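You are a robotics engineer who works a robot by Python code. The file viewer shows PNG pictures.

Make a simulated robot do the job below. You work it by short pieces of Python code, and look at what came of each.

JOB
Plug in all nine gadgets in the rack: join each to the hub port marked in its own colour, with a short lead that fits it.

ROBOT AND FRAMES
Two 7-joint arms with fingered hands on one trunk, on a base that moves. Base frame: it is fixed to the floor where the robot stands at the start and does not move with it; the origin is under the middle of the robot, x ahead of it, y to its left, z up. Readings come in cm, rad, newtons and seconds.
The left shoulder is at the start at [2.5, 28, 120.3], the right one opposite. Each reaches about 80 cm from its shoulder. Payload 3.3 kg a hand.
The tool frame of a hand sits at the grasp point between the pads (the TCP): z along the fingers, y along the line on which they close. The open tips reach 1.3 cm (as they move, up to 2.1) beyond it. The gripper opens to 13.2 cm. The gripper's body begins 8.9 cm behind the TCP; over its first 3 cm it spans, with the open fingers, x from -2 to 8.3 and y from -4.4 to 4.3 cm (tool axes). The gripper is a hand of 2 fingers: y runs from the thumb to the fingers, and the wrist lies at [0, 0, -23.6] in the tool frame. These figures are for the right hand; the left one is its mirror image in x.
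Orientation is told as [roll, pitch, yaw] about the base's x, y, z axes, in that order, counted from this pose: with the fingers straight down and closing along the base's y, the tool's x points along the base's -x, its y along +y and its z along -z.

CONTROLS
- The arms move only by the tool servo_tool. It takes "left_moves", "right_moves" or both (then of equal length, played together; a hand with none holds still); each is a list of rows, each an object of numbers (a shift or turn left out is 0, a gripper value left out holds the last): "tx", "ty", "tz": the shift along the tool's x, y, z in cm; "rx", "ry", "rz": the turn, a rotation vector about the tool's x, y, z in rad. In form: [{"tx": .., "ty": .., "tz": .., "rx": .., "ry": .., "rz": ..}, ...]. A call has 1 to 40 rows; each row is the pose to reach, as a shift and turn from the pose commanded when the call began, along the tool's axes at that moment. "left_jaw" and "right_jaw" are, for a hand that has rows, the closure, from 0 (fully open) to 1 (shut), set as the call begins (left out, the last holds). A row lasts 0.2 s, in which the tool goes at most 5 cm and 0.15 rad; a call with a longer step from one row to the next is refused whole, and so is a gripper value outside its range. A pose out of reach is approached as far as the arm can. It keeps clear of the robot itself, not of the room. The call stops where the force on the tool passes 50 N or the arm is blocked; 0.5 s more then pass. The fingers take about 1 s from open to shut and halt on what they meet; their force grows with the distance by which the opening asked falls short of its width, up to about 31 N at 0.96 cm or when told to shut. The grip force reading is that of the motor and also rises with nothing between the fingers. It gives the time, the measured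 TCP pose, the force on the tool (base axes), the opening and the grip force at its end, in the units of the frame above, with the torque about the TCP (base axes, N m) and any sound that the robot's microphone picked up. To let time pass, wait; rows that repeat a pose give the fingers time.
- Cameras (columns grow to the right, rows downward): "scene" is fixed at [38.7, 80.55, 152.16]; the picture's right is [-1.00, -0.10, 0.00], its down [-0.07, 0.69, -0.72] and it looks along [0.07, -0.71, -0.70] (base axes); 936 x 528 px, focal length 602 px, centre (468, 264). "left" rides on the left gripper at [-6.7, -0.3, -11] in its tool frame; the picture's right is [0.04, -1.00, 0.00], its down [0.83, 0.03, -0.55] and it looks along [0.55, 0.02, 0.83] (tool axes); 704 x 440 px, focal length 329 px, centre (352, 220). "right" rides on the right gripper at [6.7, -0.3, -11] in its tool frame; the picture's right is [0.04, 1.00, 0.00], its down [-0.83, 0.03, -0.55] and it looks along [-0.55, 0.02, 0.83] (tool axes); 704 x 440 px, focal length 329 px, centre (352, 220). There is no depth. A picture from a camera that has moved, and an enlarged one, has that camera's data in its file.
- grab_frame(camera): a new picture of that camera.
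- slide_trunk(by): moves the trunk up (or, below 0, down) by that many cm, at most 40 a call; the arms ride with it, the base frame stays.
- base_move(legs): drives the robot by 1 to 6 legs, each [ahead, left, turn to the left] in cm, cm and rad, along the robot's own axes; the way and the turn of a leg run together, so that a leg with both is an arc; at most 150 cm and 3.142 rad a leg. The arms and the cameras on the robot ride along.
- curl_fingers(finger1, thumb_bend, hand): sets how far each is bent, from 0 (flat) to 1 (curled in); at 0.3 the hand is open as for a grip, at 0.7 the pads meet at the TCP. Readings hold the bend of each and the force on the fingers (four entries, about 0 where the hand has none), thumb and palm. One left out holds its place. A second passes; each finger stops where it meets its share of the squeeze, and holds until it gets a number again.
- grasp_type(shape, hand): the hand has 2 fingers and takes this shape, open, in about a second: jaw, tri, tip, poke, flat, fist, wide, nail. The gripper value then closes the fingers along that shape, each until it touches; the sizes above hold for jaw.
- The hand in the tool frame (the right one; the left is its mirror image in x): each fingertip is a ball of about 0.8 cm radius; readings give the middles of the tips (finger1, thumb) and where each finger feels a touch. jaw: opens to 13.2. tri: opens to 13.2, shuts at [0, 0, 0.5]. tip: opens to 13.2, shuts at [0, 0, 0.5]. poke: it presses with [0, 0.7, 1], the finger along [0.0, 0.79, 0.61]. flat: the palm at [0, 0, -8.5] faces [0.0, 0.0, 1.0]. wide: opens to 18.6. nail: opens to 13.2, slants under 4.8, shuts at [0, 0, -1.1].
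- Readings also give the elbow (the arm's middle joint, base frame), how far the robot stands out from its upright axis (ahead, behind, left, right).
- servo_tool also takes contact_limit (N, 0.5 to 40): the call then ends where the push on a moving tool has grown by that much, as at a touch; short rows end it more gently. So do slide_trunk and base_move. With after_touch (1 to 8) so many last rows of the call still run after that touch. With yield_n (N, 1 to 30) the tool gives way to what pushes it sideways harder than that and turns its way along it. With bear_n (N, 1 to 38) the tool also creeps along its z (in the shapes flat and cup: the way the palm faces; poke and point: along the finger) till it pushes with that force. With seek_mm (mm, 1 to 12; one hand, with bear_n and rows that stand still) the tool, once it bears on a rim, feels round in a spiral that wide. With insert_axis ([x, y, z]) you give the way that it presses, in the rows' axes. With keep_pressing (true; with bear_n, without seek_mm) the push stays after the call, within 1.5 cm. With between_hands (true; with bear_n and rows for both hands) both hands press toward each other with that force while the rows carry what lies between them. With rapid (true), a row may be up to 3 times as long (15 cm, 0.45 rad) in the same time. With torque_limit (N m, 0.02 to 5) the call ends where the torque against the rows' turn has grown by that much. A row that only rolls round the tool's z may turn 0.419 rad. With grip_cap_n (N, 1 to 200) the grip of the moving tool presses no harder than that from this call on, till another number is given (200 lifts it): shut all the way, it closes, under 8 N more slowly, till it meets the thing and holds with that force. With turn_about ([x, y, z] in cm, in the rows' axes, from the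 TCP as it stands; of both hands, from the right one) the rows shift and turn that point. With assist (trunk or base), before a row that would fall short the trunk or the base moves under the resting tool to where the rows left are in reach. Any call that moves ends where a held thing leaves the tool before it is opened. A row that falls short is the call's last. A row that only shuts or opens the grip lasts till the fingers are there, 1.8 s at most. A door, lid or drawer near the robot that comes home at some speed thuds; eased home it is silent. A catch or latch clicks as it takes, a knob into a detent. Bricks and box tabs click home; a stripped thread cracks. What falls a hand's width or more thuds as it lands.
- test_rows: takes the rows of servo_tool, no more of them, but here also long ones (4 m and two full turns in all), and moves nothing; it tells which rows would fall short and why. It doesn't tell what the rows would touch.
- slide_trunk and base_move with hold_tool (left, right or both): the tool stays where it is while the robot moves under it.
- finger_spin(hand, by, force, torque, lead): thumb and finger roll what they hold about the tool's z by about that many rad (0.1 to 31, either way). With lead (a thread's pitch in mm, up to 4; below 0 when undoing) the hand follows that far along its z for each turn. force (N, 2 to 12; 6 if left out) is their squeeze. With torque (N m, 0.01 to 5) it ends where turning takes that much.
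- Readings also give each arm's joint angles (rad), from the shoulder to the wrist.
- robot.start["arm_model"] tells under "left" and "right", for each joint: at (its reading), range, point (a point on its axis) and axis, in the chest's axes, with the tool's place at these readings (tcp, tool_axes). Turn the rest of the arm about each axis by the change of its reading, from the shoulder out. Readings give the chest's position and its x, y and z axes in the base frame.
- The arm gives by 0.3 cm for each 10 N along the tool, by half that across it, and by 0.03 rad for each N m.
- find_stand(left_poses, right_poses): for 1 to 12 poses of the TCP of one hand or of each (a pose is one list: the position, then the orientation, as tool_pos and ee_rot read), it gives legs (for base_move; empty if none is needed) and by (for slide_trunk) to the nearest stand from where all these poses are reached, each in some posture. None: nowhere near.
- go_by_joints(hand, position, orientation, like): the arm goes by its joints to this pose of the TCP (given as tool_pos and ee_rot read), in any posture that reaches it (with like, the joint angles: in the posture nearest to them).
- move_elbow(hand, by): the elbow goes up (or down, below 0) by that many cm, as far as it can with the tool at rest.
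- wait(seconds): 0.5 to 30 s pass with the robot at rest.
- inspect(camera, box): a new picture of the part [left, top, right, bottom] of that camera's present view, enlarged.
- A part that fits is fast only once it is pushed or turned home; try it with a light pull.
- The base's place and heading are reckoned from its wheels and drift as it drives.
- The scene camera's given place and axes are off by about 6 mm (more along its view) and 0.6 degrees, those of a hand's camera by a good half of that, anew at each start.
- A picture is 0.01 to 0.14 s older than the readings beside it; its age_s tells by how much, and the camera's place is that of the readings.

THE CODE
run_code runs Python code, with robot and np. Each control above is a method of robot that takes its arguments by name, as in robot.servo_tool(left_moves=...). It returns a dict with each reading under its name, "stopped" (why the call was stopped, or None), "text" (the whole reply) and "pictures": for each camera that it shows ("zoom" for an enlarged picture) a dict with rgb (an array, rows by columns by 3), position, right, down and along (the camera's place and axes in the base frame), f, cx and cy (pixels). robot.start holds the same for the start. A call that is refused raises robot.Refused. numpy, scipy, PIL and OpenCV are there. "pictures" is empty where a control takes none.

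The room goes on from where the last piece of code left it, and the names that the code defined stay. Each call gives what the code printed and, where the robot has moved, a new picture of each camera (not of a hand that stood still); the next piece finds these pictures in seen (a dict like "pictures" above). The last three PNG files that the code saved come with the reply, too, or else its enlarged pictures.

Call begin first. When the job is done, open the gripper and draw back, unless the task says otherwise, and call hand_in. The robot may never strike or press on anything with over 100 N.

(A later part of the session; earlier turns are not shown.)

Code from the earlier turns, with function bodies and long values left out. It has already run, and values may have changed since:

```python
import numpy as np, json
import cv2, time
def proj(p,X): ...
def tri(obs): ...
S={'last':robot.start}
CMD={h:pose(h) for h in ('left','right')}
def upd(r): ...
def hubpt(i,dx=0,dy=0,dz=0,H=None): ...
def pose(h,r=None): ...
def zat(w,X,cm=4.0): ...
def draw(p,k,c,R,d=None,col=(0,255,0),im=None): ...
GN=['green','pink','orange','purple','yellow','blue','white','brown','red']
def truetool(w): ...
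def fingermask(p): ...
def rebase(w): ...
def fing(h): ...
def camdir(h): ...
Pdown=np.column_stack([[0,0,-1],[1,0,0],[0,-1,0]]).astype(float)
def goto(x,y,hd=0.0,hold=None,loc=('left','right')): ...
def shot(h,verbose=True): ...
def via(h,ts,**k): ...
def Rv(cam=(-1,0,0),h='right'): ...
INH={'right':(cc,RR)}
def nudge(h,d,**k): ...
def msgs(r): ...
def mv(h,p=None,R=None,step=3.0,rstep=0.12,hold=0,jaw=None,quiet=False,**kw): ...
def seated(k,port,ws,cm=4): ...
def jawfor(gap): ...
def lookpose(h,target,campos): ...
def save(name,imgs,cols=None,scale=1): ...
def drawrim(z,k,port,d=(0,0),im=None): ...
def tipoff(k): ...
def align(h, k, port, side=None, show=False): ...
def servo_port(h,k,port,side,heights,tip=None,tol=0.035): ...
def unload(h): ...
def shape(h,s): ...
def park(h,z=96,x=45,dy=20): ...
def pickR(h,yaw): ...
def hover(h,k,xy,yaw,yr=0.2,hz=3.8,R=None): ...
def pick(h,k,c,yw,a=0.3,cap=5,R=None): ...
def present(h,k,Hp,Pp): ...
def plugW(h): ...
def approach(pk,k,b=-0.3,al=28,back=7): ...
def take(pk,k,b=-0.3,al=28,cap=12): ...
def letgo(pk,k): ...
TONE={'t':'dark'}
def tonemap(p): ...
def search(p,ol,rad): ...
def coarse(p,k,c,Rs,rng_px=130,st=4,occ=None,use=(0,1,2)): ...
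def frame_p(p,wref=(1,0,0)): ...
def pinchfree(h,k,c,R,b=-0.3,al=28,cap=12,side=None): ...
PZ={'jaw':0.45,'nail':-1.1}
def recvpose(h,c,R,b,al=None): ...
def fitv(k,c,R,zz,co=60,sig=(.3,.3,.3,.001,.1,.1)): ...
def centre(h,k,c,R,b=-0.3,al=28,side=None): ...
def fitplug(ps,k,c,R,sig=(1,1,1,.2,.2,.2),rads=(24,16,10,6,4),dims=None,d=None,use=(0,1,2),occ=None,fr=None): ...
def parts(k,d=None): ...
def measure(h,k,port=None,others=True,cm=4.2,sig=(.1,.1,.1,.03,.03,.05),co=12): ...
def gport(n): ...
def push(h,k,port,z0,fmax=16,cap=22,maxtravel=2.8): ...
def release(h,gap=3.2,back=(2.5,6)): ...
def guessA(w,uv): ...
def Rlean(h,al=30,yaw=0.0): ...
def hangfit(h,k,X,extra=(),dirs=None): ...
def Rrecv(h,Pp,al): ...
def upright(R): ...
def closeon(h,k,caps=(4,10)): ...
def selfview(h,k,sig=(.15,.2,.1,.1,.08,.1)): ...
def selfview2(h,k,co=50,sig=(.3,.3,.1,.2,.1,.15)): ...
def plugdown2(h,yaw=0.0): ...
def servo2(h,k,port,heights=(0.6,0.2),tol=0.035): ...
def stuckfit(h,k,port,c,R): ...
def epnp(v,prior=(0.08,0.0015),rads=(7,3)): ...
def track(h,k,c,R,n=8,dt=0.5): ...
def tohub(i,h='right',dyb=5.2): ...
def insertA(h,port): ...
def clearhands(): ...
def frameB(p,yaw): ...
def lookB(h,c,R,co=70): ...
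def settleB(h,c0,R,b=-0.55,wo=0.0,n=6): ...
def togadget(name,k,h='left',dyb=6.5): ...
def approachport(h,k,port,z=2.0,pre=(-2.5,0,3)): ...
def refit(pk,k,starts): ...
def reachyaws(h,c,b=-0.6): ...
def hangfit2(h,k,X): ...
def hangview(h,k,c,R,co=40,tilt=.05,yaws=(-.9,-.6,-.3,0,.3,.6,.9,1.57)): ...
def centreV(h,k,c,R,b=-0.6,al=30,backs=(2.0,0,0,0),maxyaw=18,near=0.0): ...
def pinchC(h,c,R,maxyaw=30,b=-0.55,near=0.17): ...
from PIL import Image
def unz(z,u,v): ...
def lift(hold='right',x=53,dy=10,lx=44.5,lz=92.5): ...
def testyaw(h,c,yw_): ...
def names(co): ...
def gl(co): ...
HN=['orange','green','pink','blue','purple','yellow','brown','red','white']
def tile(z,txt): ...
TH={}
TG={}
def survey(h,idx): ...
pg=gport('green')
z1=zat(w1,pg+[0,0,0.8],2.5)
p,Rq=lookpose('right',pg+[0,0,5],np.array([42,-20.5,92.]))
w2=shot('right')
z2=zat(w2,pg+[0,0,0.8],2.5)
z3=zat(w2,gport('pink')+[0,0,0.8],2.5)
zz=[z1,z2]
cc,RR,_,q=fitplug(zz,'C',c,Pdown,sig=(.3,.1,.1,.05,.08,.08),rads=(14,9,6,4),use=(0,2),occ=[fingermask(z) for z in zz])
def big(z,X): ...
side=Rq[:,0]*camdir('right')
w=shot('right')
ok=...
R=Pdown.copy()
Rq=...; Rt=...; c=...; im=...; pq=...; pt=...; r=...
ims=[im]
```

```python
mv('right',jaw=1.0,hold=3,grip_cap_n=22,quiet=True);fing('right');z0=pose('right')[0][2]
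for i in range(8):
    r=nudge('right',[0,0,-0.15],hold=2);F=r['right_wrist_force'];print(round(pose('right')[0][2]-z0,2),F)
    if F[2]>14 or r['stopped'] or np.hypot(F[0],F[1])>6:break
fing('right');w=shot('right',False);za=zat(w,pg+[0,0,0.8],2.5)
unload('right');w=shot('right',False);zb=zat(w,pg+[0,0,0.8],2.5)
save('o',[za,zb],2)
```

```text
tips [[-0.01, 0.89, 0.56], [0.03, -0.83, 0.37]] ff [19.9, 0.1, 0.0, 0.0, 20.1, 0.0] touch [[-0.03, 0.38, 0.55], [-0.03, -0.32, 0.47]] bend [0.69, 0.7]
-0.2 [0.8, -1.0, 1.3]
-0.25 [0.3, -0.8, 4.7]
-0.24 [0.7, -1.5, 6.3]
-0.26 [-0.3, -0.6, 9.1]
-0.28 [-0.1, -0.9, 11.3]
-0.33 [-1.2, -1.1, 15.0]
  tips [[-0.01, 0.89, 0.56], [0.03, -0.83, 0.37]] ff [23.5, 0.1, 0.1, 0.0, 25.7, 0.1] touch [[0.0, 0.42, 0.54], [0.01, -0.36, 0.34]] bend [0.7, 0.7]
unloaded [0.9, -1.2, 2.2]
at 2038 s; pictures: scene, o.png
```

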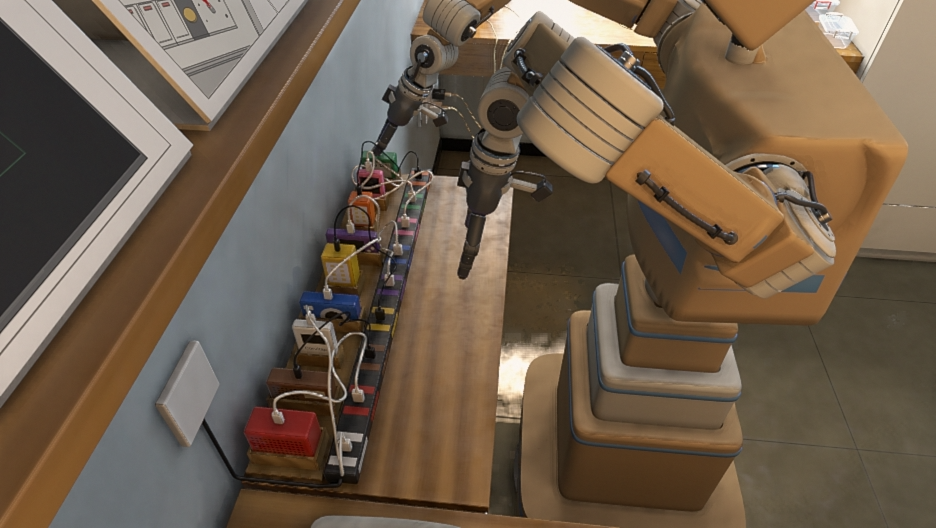

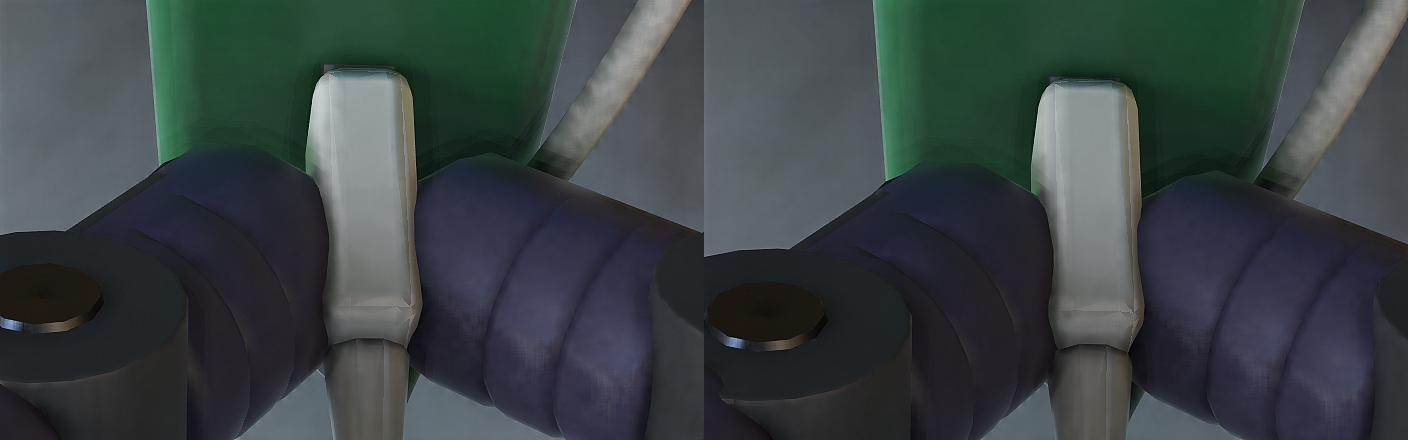

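```python
z0=pose('right')[0][2]
for i in range(8):
    r=nudge('right',[0,0,0.08],hold=4);F=r.get('right_mean force',r['right_wrist_force']);print(round(pose('right')[0][2]-z0,2),F)
    if F[2]<-1.9 or r['stopped']:break
w=shot('right',False);za=zat(w,pg+[0,0,0.8],2.5)
for i in range(10):
    r=nudge('right',[0,0,-0.15],hold=2);F=r['right_wrist_force'];print(round(pose('right')[0][2]-z0,2),F)
    if F[2]>11 or r['stopped'] or np.hypot(F[0],F[1])>6:break
unload('right');w=shot('right',False);zb=zat(w,pg+[0,0,0.8],2.5)
save('o',[za,zb],2)
```

```text
0.02 [0.18, -0.73, 2.22]
0.04 [-0.23, -0.11, 0.06]
0.05 [-0.14, 0.09, -0.22]
0.04 [0.25, 0.36, -0.04]
0.16 [-0.11, 0.08, 0.15]
0.32 [-0.14, -0.12, -1.31]
0.23 [0.16, 0.03, -1.39]
0.4 [-0.24, 0.3, -1.15]
0.25 [-0.2, -0.2, -2.1]
0.08 [0.2, 0.2, -1.0]
-0.11 [0.0, -1.1, 0.1]
-0.14 [-1.1, -0.9, 3.3]
-0.16 [0.8, 0.4, 6.3]
-0.1 [-0.6, -1.5, 8.1]
-0.13 [-0.7, -1.6, 11.6]
unloaded [0.3, -0.6, 2.9]
at 2054 s; pictures: scene, o.png
```

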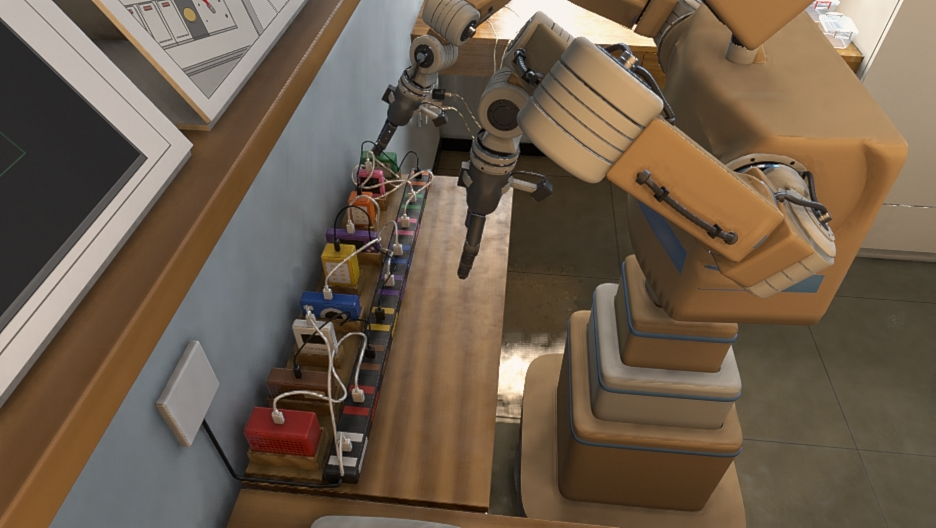

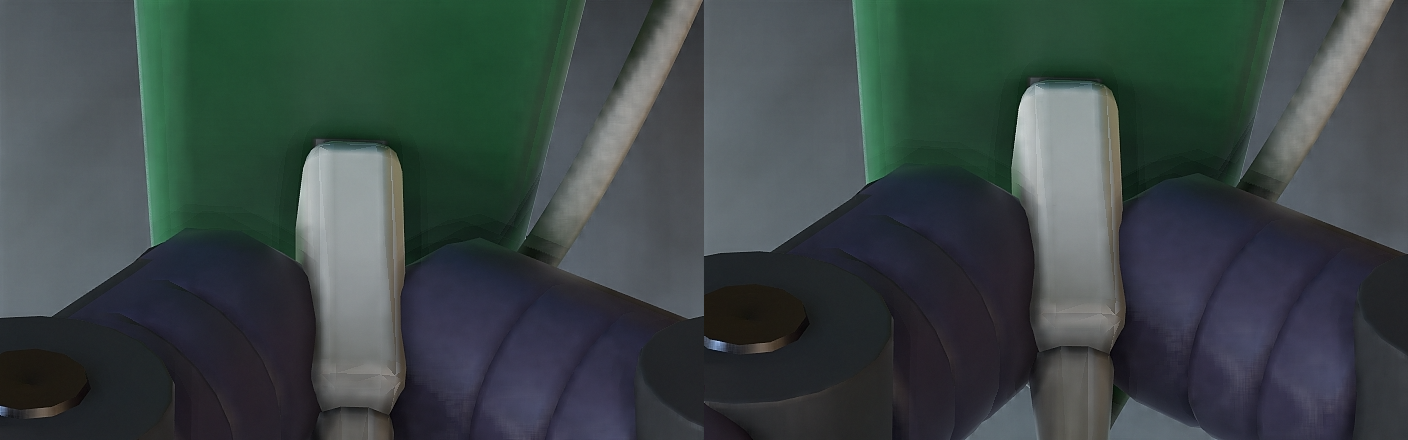

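```python
print(release('right',gap=2.0))
ims=seated('C',pg,[shot('right',False)])
ok=via('right',[([47,-12.3,95],Rlean('right',12,0))],step=1.5,contact_limit=3,hold=1,jaw=jawfor(9))
upd(robot.wait(seconds=2))
survey('right',[0,1,2])
Image.fromarray(np.vstack([np.hstack([TH[i] for i in range(3)]),np.hstack([TG[i] for i in range(3)])])).save('p.png')
save('o',ims)
```

```text
unloaded [0.3, -0.6, 2.9]
r [ 59.94 -20.09  92.89] [-0.    -0.532 -0.008] F [-0.4, 0.3, 0.0] M [0.02, -0.03, 0.0] gap 1.96 gf 0.1 q [ 2.21  0.47 -2.03  1.83 -1.14 -0.07  1.35]
True
seated gap -0.065 xy [-0.01 -0.02] axis [-0.01 -0.02 -1.  ] q 0.97
r [ 46.89 -12.23  95.14] [ 0.001 -0.209 -0.001] F [0.3, 0.5, -0.3] M [0.0, 0.02, 0.01] gap 8.9 gf 0.1 q [ 2.35  0.28 -1.89  1.96 -1.23  0.39  1.67]
pnp[r] n 148 dx [-0.07  0.07 -0.02] mrad [-0.3 -0.9 -0. ] rms 0.13
at 2069 s; pictures: scene, right, p.png, o.png
```

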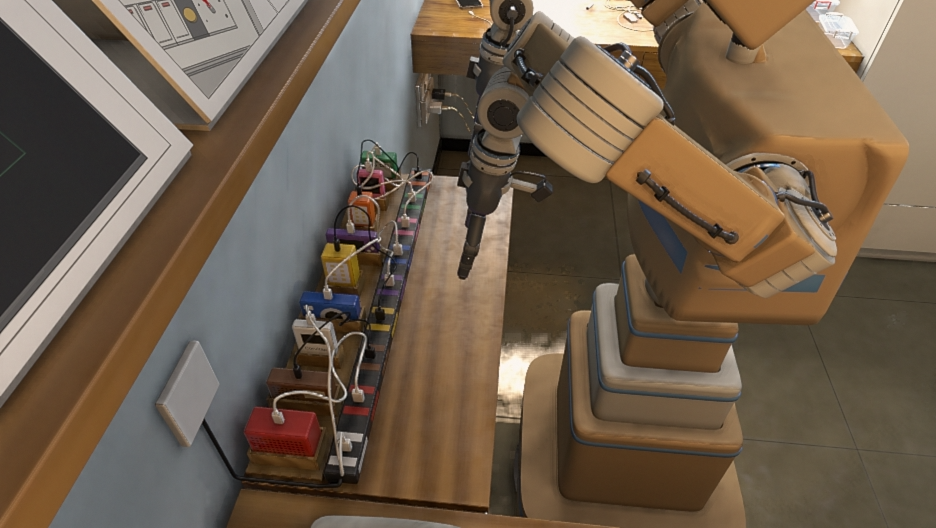

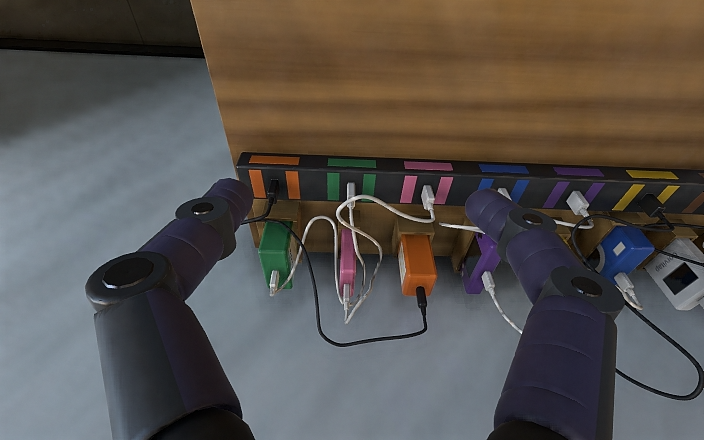

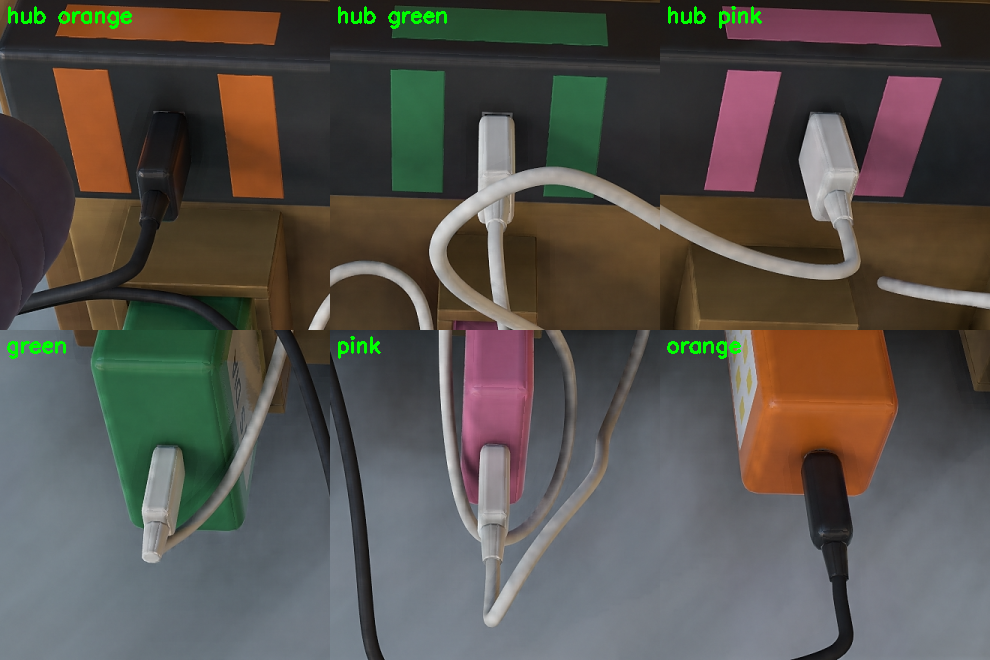

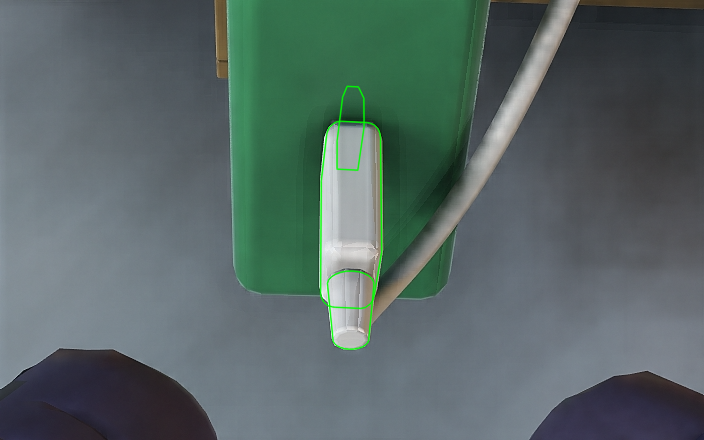

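```python
w1=shot('right',False);za={i:zat(w1,hubpt(i)+[0,0,1.1],4) for i in (0,1,2)}
p,Rq=lookpose('right',hubpt(1)+[0,0,5],np.array([39.5,-12.3,90.]));print(p)
ok=via('right',[(p,Rq)],step=1.2,contact_limit=3,hold=2,jaw=jawfor(9))
w2=shot('right');out=[]
for i in (0,1,2):
    TONE['t']='dark' if i==0 else 'white'
    pt_=hubpt(i);c=pt_+[0,0,1.1];z=zat(w2,c,3);zz=[za[i],z]
    cc,RR,_,q=fitplug(zz,'A',c,Pdown,sig=(.3,.05,.05,.03,.03,.03),rads=(14,9,6,4),use=(0,2),occ=[fingermask(x) for x in zz]);print(HN[i],(cc-c).round(3),RR[:,0].round(3),round(q,2))
    out+=[z['rgb']]
save('o',out,2)
```

```text
[ 52.038 -11.744  85.705]
r [ 51.92 -11.68  85.7 ] [ 0.002 -0.689 -0.001] F [-0.3, 0.9, 0.8] M [0.0, 0.02, -0.01] gap 8.9 gf 0.1 q [ 2.11  0.08 -2.11  2.2  -1.23 -0.49  2.09]
pnp[r] n 118 dx [ 0.02 -0.06 -0.  ] mrad [ 0.4  0.6 -0.2] rms 0.17
orange [ 0.01  -0.001 -0.036] [ 0.006 -0.004 -1.   ] 0.81
green [-0.009  0.023  0.09 ] [-0.001 -0.011 -1.   ] 0.95
pink [-0.016  0.034  0.008] [ 0.011 -0.026 -1.   ] 0.99
at 2074 s; pictures: scene, right, o.png
```

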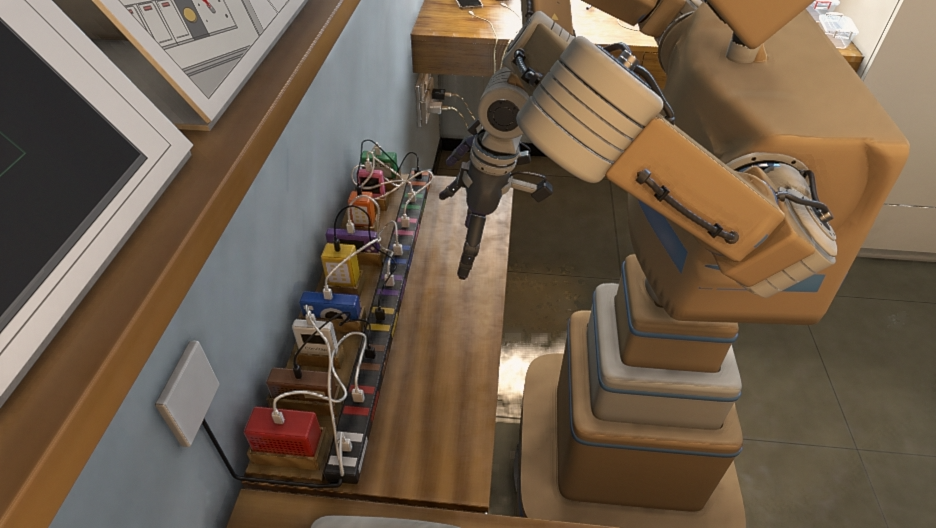

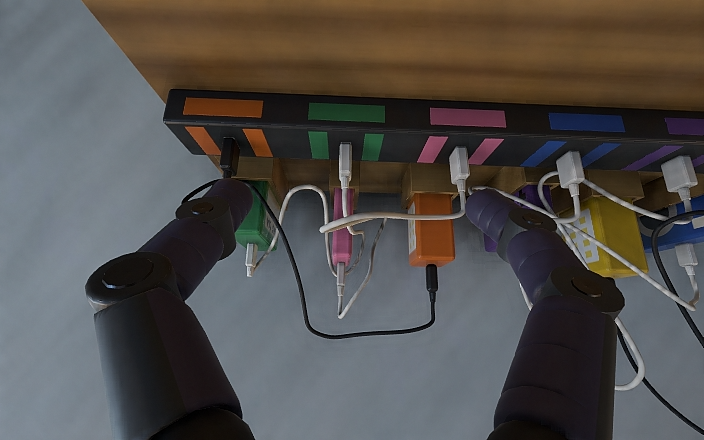

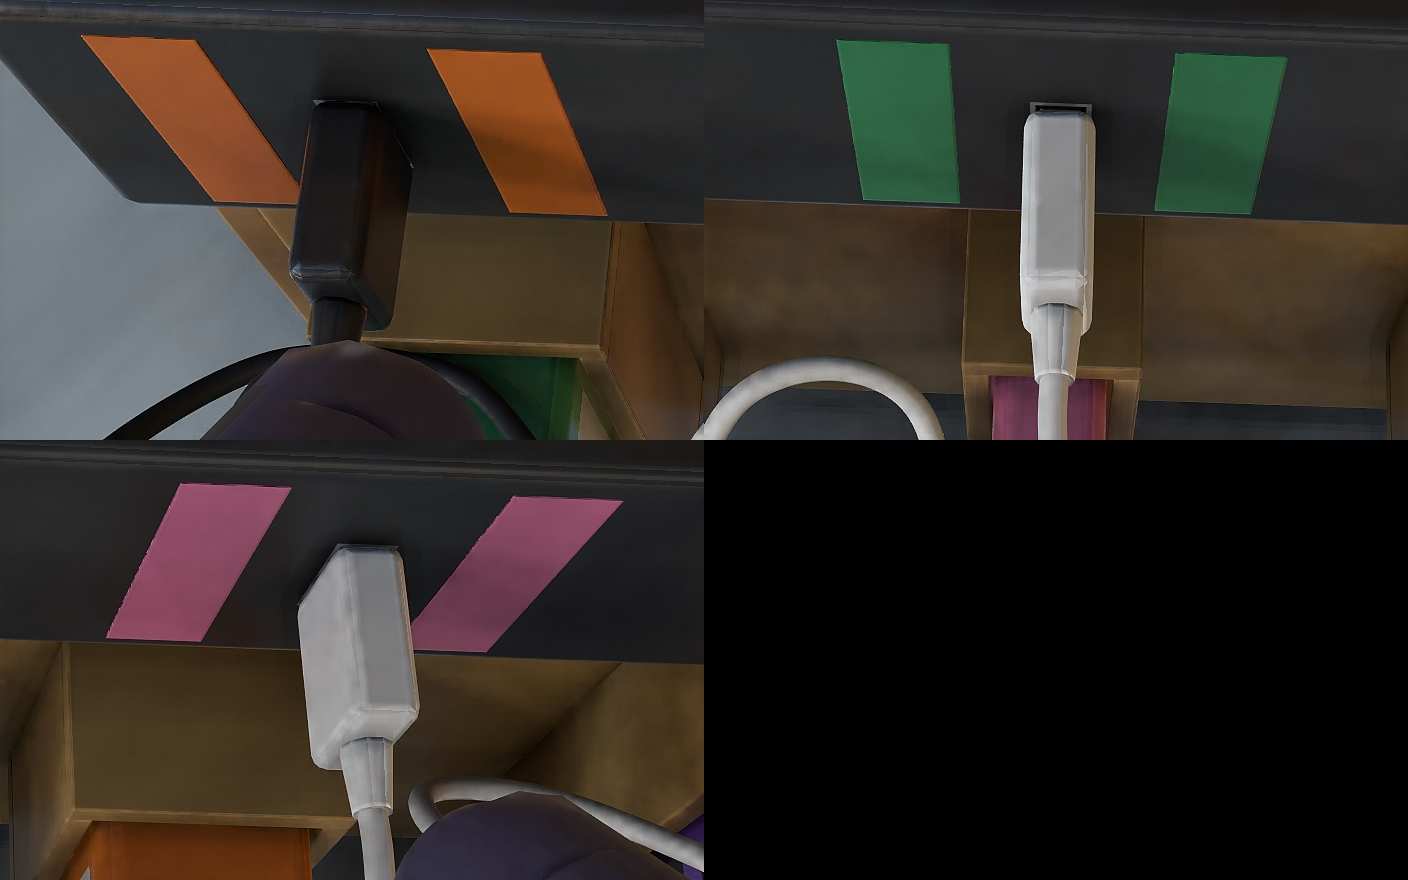

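```python
Lp=np.array([(429,212),(428,221),(412,221),(390,208),(370,198),(355,195),(343,200),(337,210),(341,222),(356,231),(372,238),(381,250)],float)
Ld=np.concatenate([np.linspace(Lp[i],Lp[i+1],20) for i in range(len(Lp)-1)])
for uv in [(462,205),(450,217),(420,217),(385,215),(350,218),(330,224),(323,231)]:
    o_=[tri([(w2,*uv),(w1,*q_)]) for q_ in Ld];o_=sorted(o_,key=lambda x:x[1][0])[:2];print(uv,[(b_[0].round(1),b_[1][0]) for b_ in o_])
```

```text
(462, 205) [(array([58.4, -5.1, 83.1]), 0.081), (array([58.4, -5.1, 83. ]), 0.088)]
(450, 217) [(array([59. , -5.6, 83.7]), 0.012), (array([59. , -5.5, 83.6]), 0.025)]
(420, 217) [(array([58. , -7.7, 84. ]), 0.0), (array([57.9, -7.8, 84.1]), 0.046)]
(385, 215) [(array([65.8, -8.8, 81.5]), 0.001), (array([ 56. , -10.1,  84.6]), 0.01)]
(350, 218) [(array([ 54.8, -12. ,  85.2]), 0.004), (array([ 60.8, -11.9,  83.4]), 0.009)]
(330, 224) [(array([ 55. , -12.9,  85.5]), 0.006), (array([ 58.7, -13.1,  84.4]), 0.009)]
(323, 231) [(array([ 55.6, -13.3,  85.7]), 0.004), (array([ 56.7, -13.4,  85.4]), 0.004)]
at 2074 s; pictures: none, as the robot has not moved
```

```python
TONE['t']='white';ph=hubpt(1);c=ph+[0,0.02,1.19];R=Pdown.copy();b_=-0.55
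pq,Rq=recvpose('right',c,R,b_,42);print(pq)
mv('right',CMD['right'][0]+[-1.5,0,0],jaw=jawfor(1.9),step=0.6,hold=4,quiet=True,contact_limit=3)
ok=via('right',[(pq+[-8,0,0.6],Rq),(pq+[-3,0,0.3],Rq)],step=0.6,rstep=0.06,hold=2,contact_limit=2.5)
if ok:
    c,_,im=hangview('right','A',c,R,yaws=(0,));save('o',[im])
```

```text
[ 59.175 -12.269  80.806]
r [ 56.01 -12.19  81.01] [ 0.007 -0.731  0.   ] F [-0.4, -0.9, -0.6] M [0.0, -0.01, 0.0] gap 1.8 gf 0.0 q [ 1.96  0.1  -2.22  2.   -1.09 -0.65  1.88]
moved [ 0. -0. -0.] z 79.92 yaw -0.4 tilt [-0.001 -0.013] q 0.77 n 99
at 2080 s; pictures: scene, right, o.png
```

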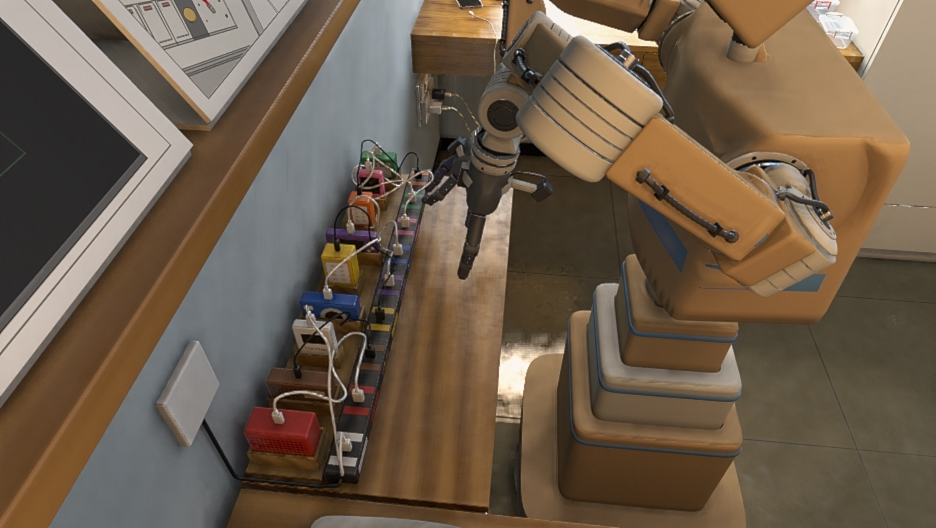

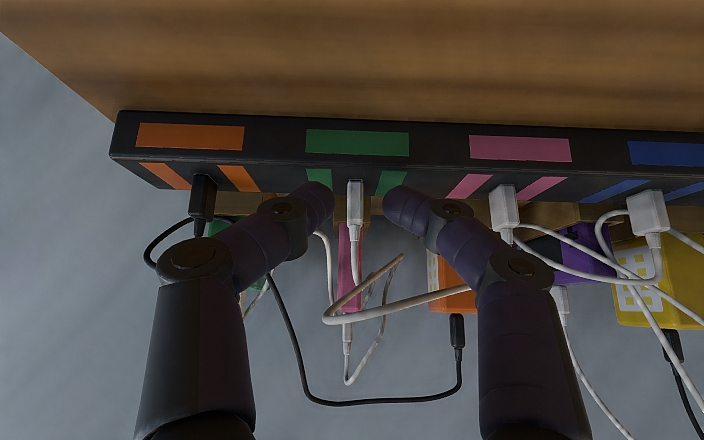

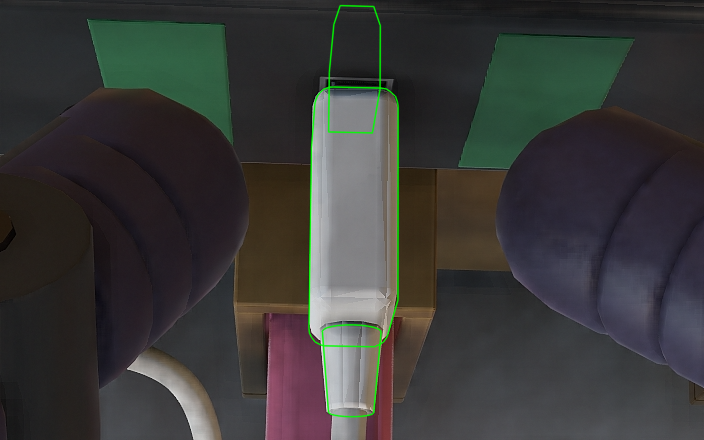

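```python
for it in range(3):
    pq,Rq=recvpose('right',c,R,b_,42)
    r=mv('right',pq,Rq,step=0.4,hold=2,contact_limit=2.5,quiet=True)
    w=shot('right',False);CMD['right']=truetool(w);pt,Rt=CMD['right'];e=c+b_*R[:,0]-pt-PZ['jaw']*Rt[:,2];print(e.round(2),r['stopped'],w['n'])
    if np.abs(e).max()<0.1 or r['stopped']:break
ims=[zat(w,c,3.4)]
if not r['stopped']:
    mv('right',jaw=1.0,hold=8,grip_cap_n=5);fing('right')
    mv('right',jaw=1.0,hold=4,grip_cap_n=22);fing('right');z0=pose('right')[0][2]
    tc=S['last']['right_touch'];ims.append(zat(shot('right',False),c,3.4))
    if tc and tc[0] and tc[1] and tc[0][1]-tc[1][1]>0.55:
        for i in range(8):
            r=nudge('right',[0,0,-0.15],hold=2);F=r['right_wrist_force'];print(round(pose('right')[0][2]-z0,2),F)
            if F[2]>14 or r['stopped'] or np.hypot(F[0],F[1])>6:break
        unload('right');ims.append(zat(shot('right',False),c,3.4))
save('o',ims,2)
```

```text
[-0.03 -0.05 -0.02] None 80
r [ 59.19 -12.17  80.85] [-0.005 -0.732  0.005] F [0.4, -1.4, 1.2] M [-0.02, 0.02, -0.01] gap 0.01 gf 4.8 q [ 1.92  0.14 -2.19  1.87 -1.03 -0.61  1.69]
  tips [[0.01, 0.91, 0.58], [0.01, -1.05, 0.53]] ff [6.7, 0.0, 0.0, 0.0, 7.2, 0.0] touch [[0.03, 0.32, 0.57], [-0.01, -0.46, 0.46]] bend [0.69, 0.7]
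r [ 59.2  -12.19  80.81] [-0.005 -0.732  0.005] F [0.6, -0.9, -0.3] M [-0.01, -0.01, 0.02] gap 0.01 gf 21.8 q [ 1.92  0.14 -2.19  1.87 -1.03 -0.61  1.69]
  tips [[0.01, 0.91, 0.58], [-0.03, -0.95, 0.5]] ff [21.4, 0.2, 0.0, 0.1, 22.3, 0.0] touch [[-0.03, 0.48, 0.62], [0.06, -0.39, 0.49]] bend [0.7, 0.7]
-0.05 [0.1, -0.5, 3.5]
-0.07 [-0.8, -0.3, 6.3]
-0.09 [0.0, -0.9, 8.0]
-0.16 [-0.7, -1.7, 10.5]
-0.19 [-0.1, -1.9, 13.3]
-0.21 [0.6, -2.0, 15.2]
unloaded [0.2, 0.0, 0.6]
at 2092 s; pictures: scene, right, o.png
```

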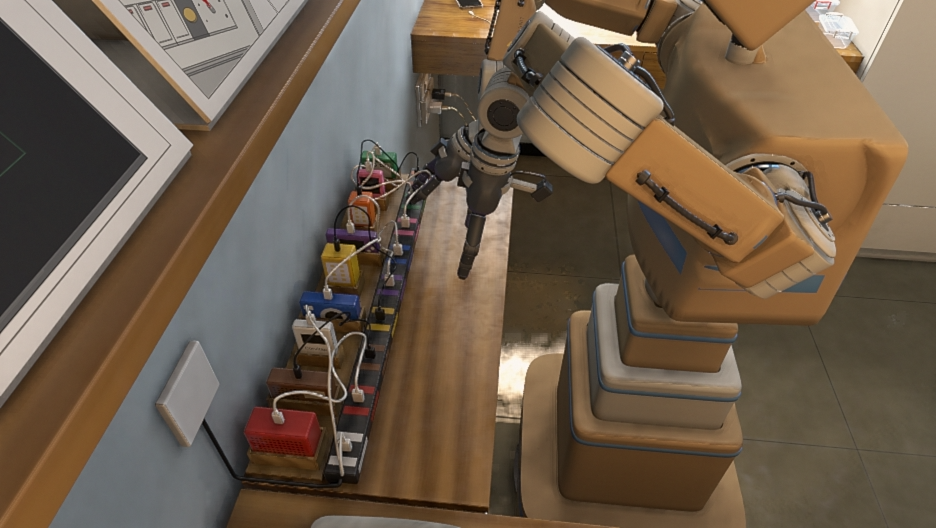

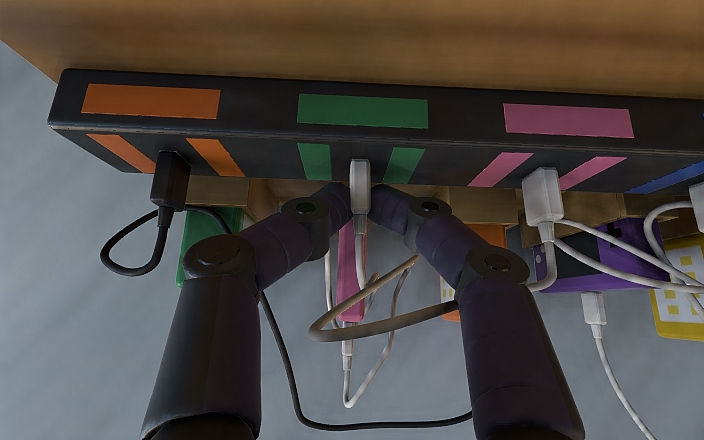

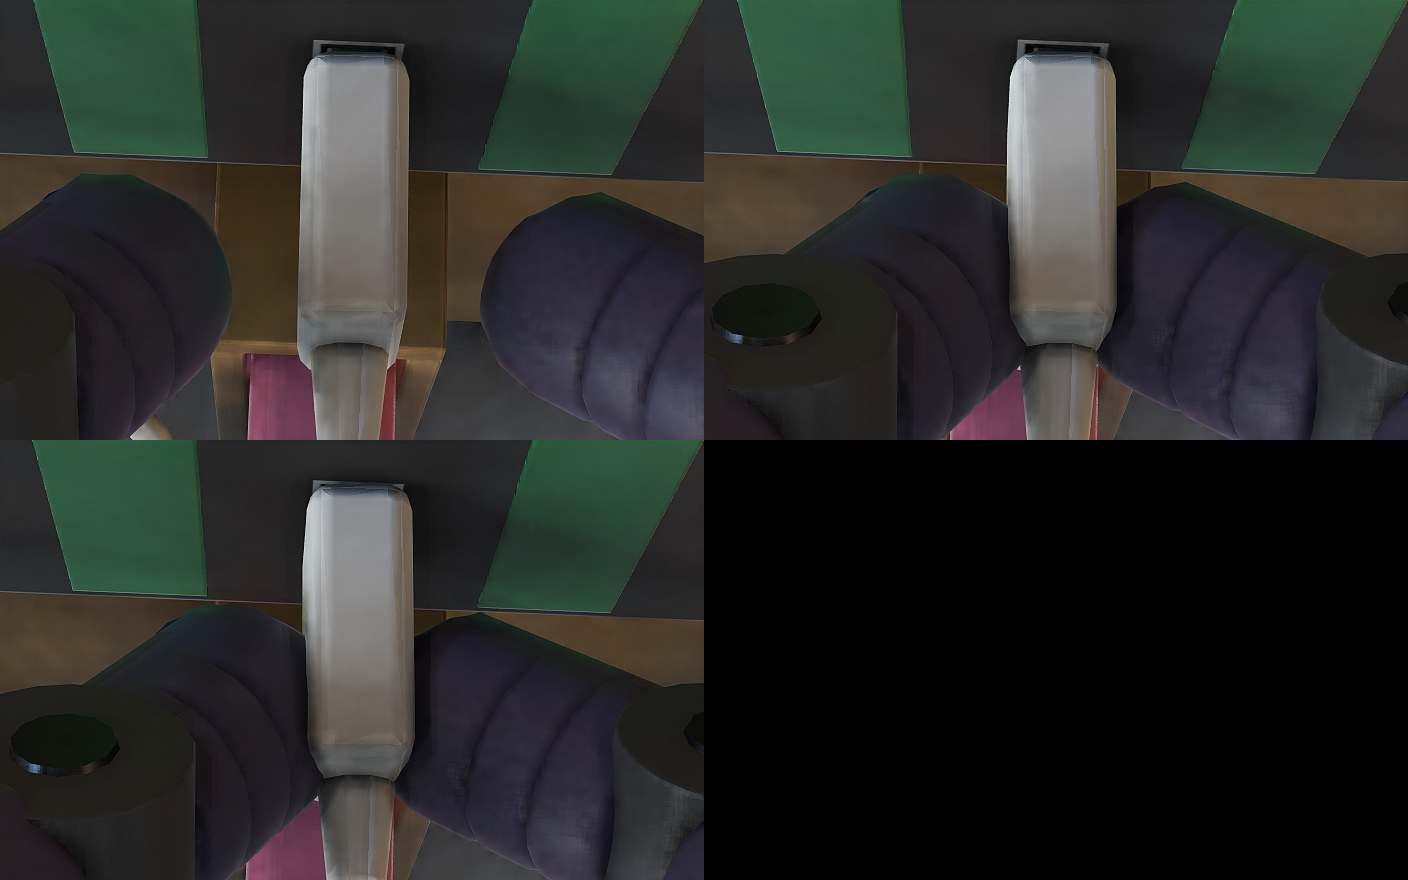

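```python
z0=pose('right')[0][2]
for i in range(5):
    r=nudge('right',[0,0,0.08],hold=4);F=r.get('right_mean force',r['right_wrist_force']);print(round(pose('right')[0][2]-z0,2),F)
    if F[2]<-1.7 or r['stopped']:break
ims=[zat(shot('right',False),c,3.4)]
for i in range(10):
    r=nudge('right',[0,0,-0.15],hold=2);F=r['right_wrist_force'];print(round(pose('right')[0][2]-z0,2),F)
    if F[2]>13 or r['stopped'] or np.hypot(F[0],F[1])>6:break
unload('right');mv('right',jaw=jawfor(1.9),hold=5,grip_cap_n=200,quiet=True)
p,Rq=CMD['right']
ok=via('right',[(p+[-3,0,0.4],Rq),(p+[-8,0,1],Rq),(p+[-8.5,0,4],Rq)],step=0.6,contact_limit=2.5,hold=2);print(ok)
w=shot('right',False);ims.append(zat(w,c,3));ims+=seated('A',ph,[w])
save('o',ims,2)
```

```text
0.03 [1.66, 0.07, -0.28]
0.03 [1.66, 0.68, 0.1]
0.07 [1.32, 0.65, -2.97]
0.04 [2.2, 0.7, -0.3]
0.08 [2.0, 0.7, 0.7]
0.06 [3.3, 0.3, 3.6]
-0.11 [2.0, -0.2, 8.4]
-0.13 [1.4, -0.9, 10.9]
-0.16 [0.9, -0.8, 13.9]
unloaded [3.1, 0.7, 0.4]
r [ 50.67 -12.29  84.57] [-0.006 -0.731  0.005] F [0.2, 0.8, 0.1] M [-0.01, -0.02, -0.01] gap 1.95 gf 0.0 q [ 2.13 -0.02 -2.19  2.27 -1.24 -0.57  2.27]
True
seated gap 0.007 xy [-0.    0.01] axis [-0.  0. -1.] q 0.99
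at 2110 s; pictures: scene, right, o.png
```

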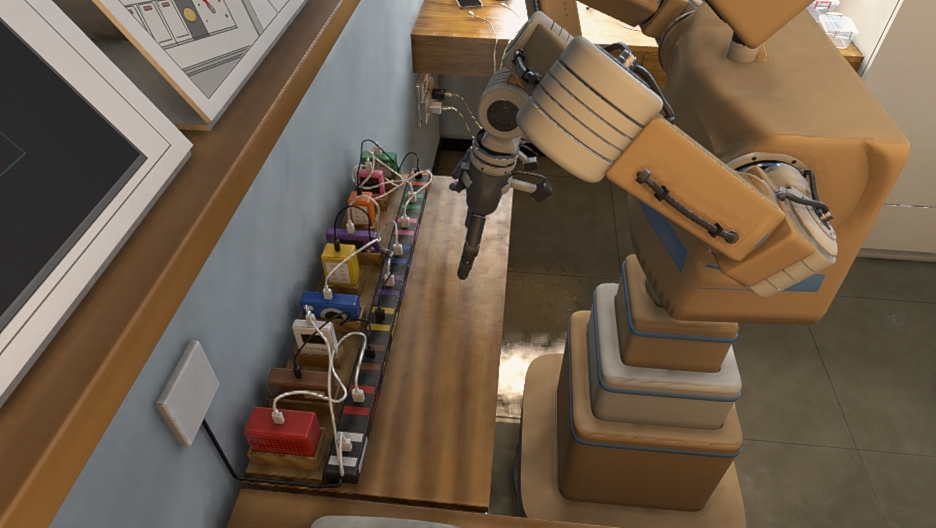

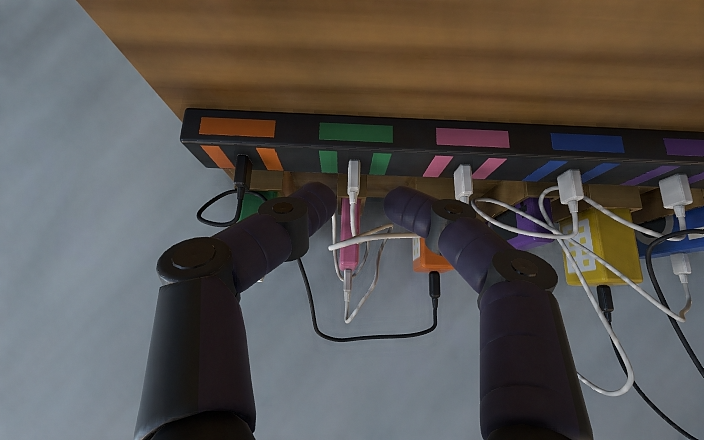

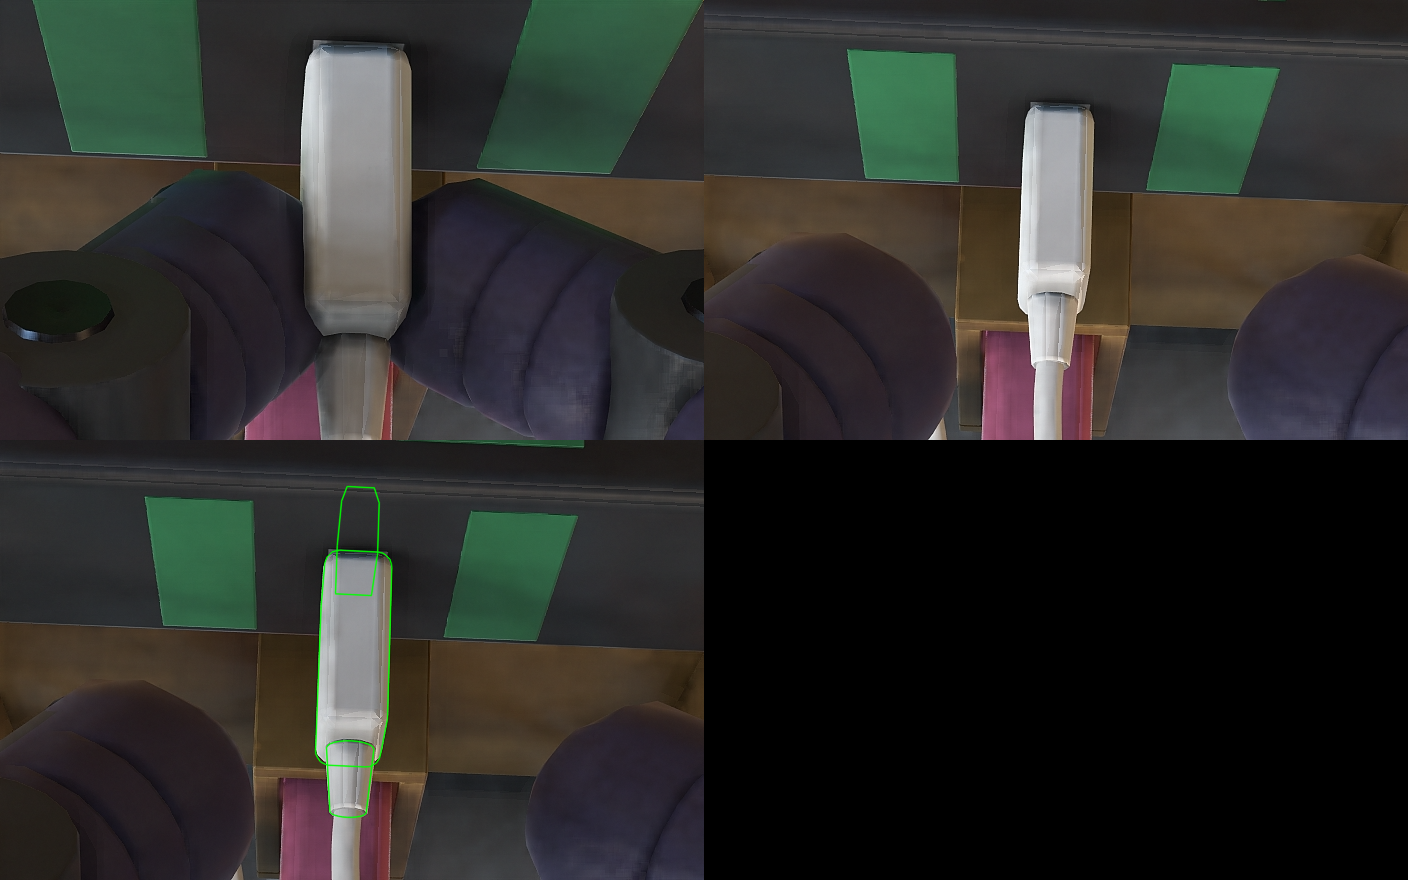

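```python
print(via('right',[([48,-15,90],Rlean('right',20,0)),([44,-18,97],Rv(h='right'))],step=1.5,contact_limit=3,quiet=True,jaw=0.0))
def tile2(w,X,txt):
    z=zat(w,X,2.0);u,v=proj(z,X);u=int(np.clip(u,160,544));v=int(np.clip(v,110,230));im=z['rgb'][v-110:v+210,u-160:u+160].copy();cv2.putText(im,txt,(6,22),cv2.FONT_HERSHEY_SIMPLEX,0.7,(0,255,0),2);return im
T1={};T2={}
for y_,idx in ((10.8,(3,4,5)),(33.9,(6,7,8))):
    p,Rq=lookpose('left',np.array([59.5,y_,85]),np.array([39.5,y_,91.]))
    ok=via('left',[(p,Rq)],step=1.5,contact_limit=3,hold=2,quiet=True,jaw=0.0);print(ok,p)
    if not ok:break
    w=shot('left')
    for i in idx: T1[i]=tile2(w,hubpt(i),'hub '+HN[i]);T2[i]=tile2(w,gport(GN[i]),GN[i])
ks=sorted(T1);Image.fromarray(np.vstack([np.hstack([T1[i] for i in ks]),np.hstack([T2[i] for i in ks])])).save('p.png')
```

```text
True
True [51.56  10.636 87.064]
pnp[l] n 122 dx [ 0.1  -0.04  0.  ] mrad [0.5 0.4 2.2] rms 0.19
True [51.56  33.736 87.064]
pnp[l] n 111 dx [-0.03 -0.15  0.02] mrad [ 0.6 -0.4  0.9] rms 0.25
at 2134 s; pictures: scene, right, left, p.png
```

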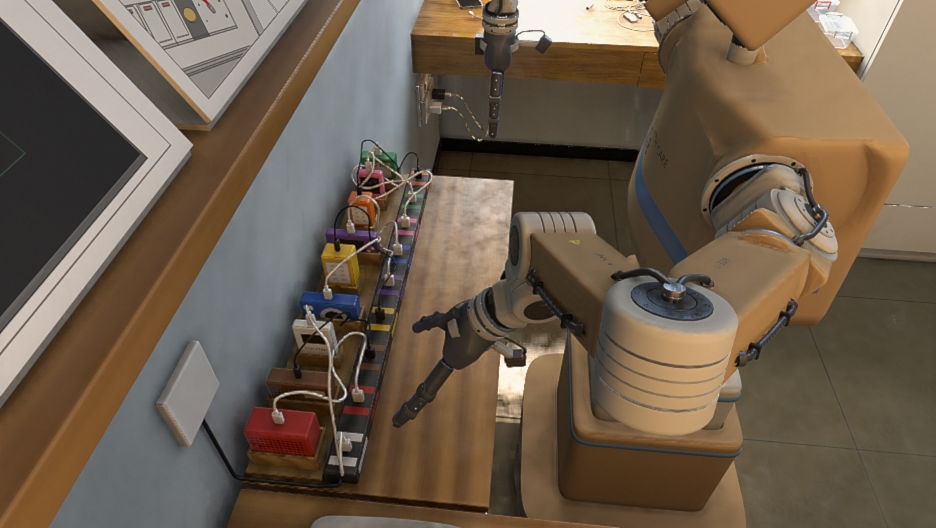

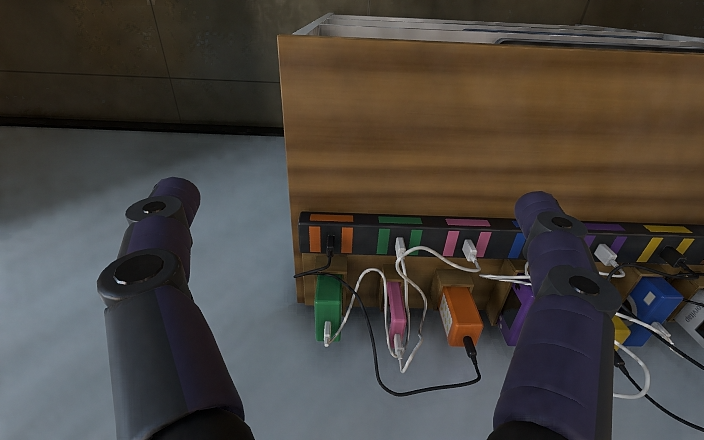

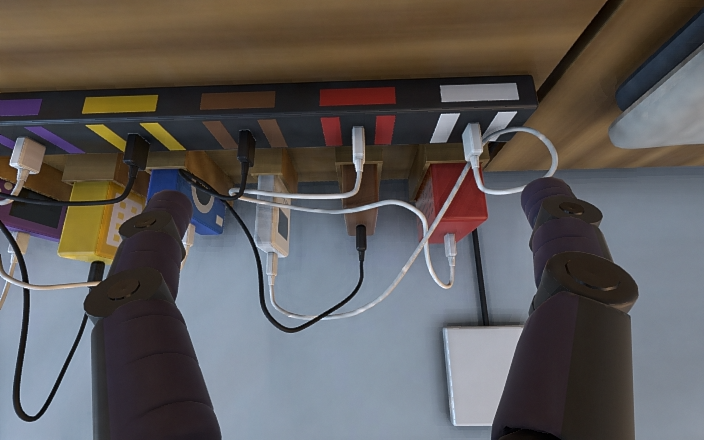

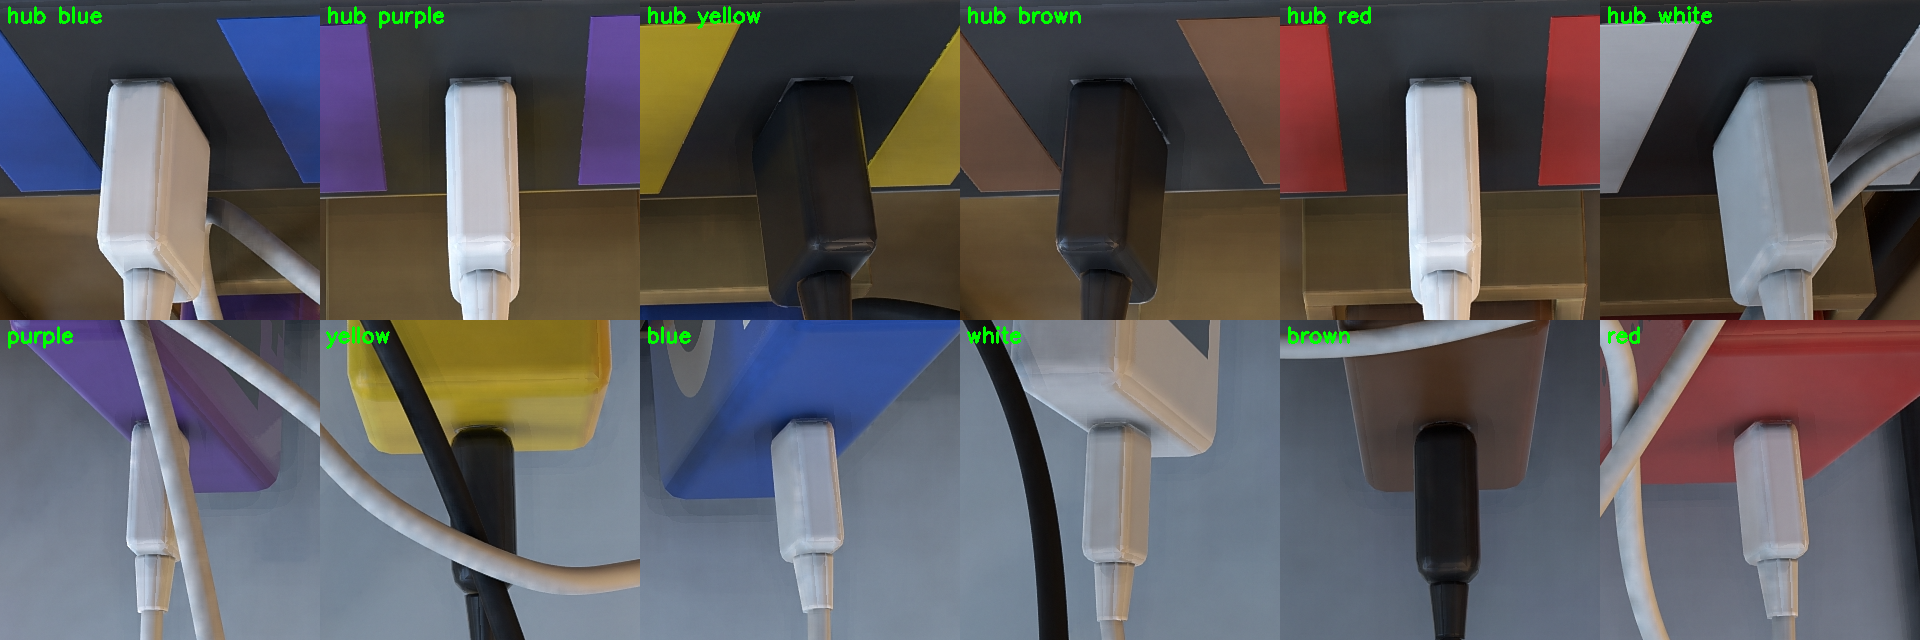

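```python
print(via('left',[([47,28,93],Rlean('left',20,0)),([44,21,97],Rv(h='left'))],step=1.5,contact_limit=3,quiet=True,jaw=0.0))
goto(0.0,1.7,0.0,loc=None)
r=upd(robot.wait(seconds=5));print(msgs(r),r['left_finger_gap'],r['right_finger_gap'],pose('left')[0],pose('right')[0])
z=robot.inspect(camera='scene',box=[200,120,480,500]);Image.fromarray(z['pictures']['zoom']['rgb']).save('p.png')
```

```text
True
base [ 0.044  1.665 -0.002]
[] 13.18 13.06 [36.293 20.429 96.87 ] [ 36.045 -18.302  96.9  ]
at 2149 s; pictures: scene, right, left, p.png
```

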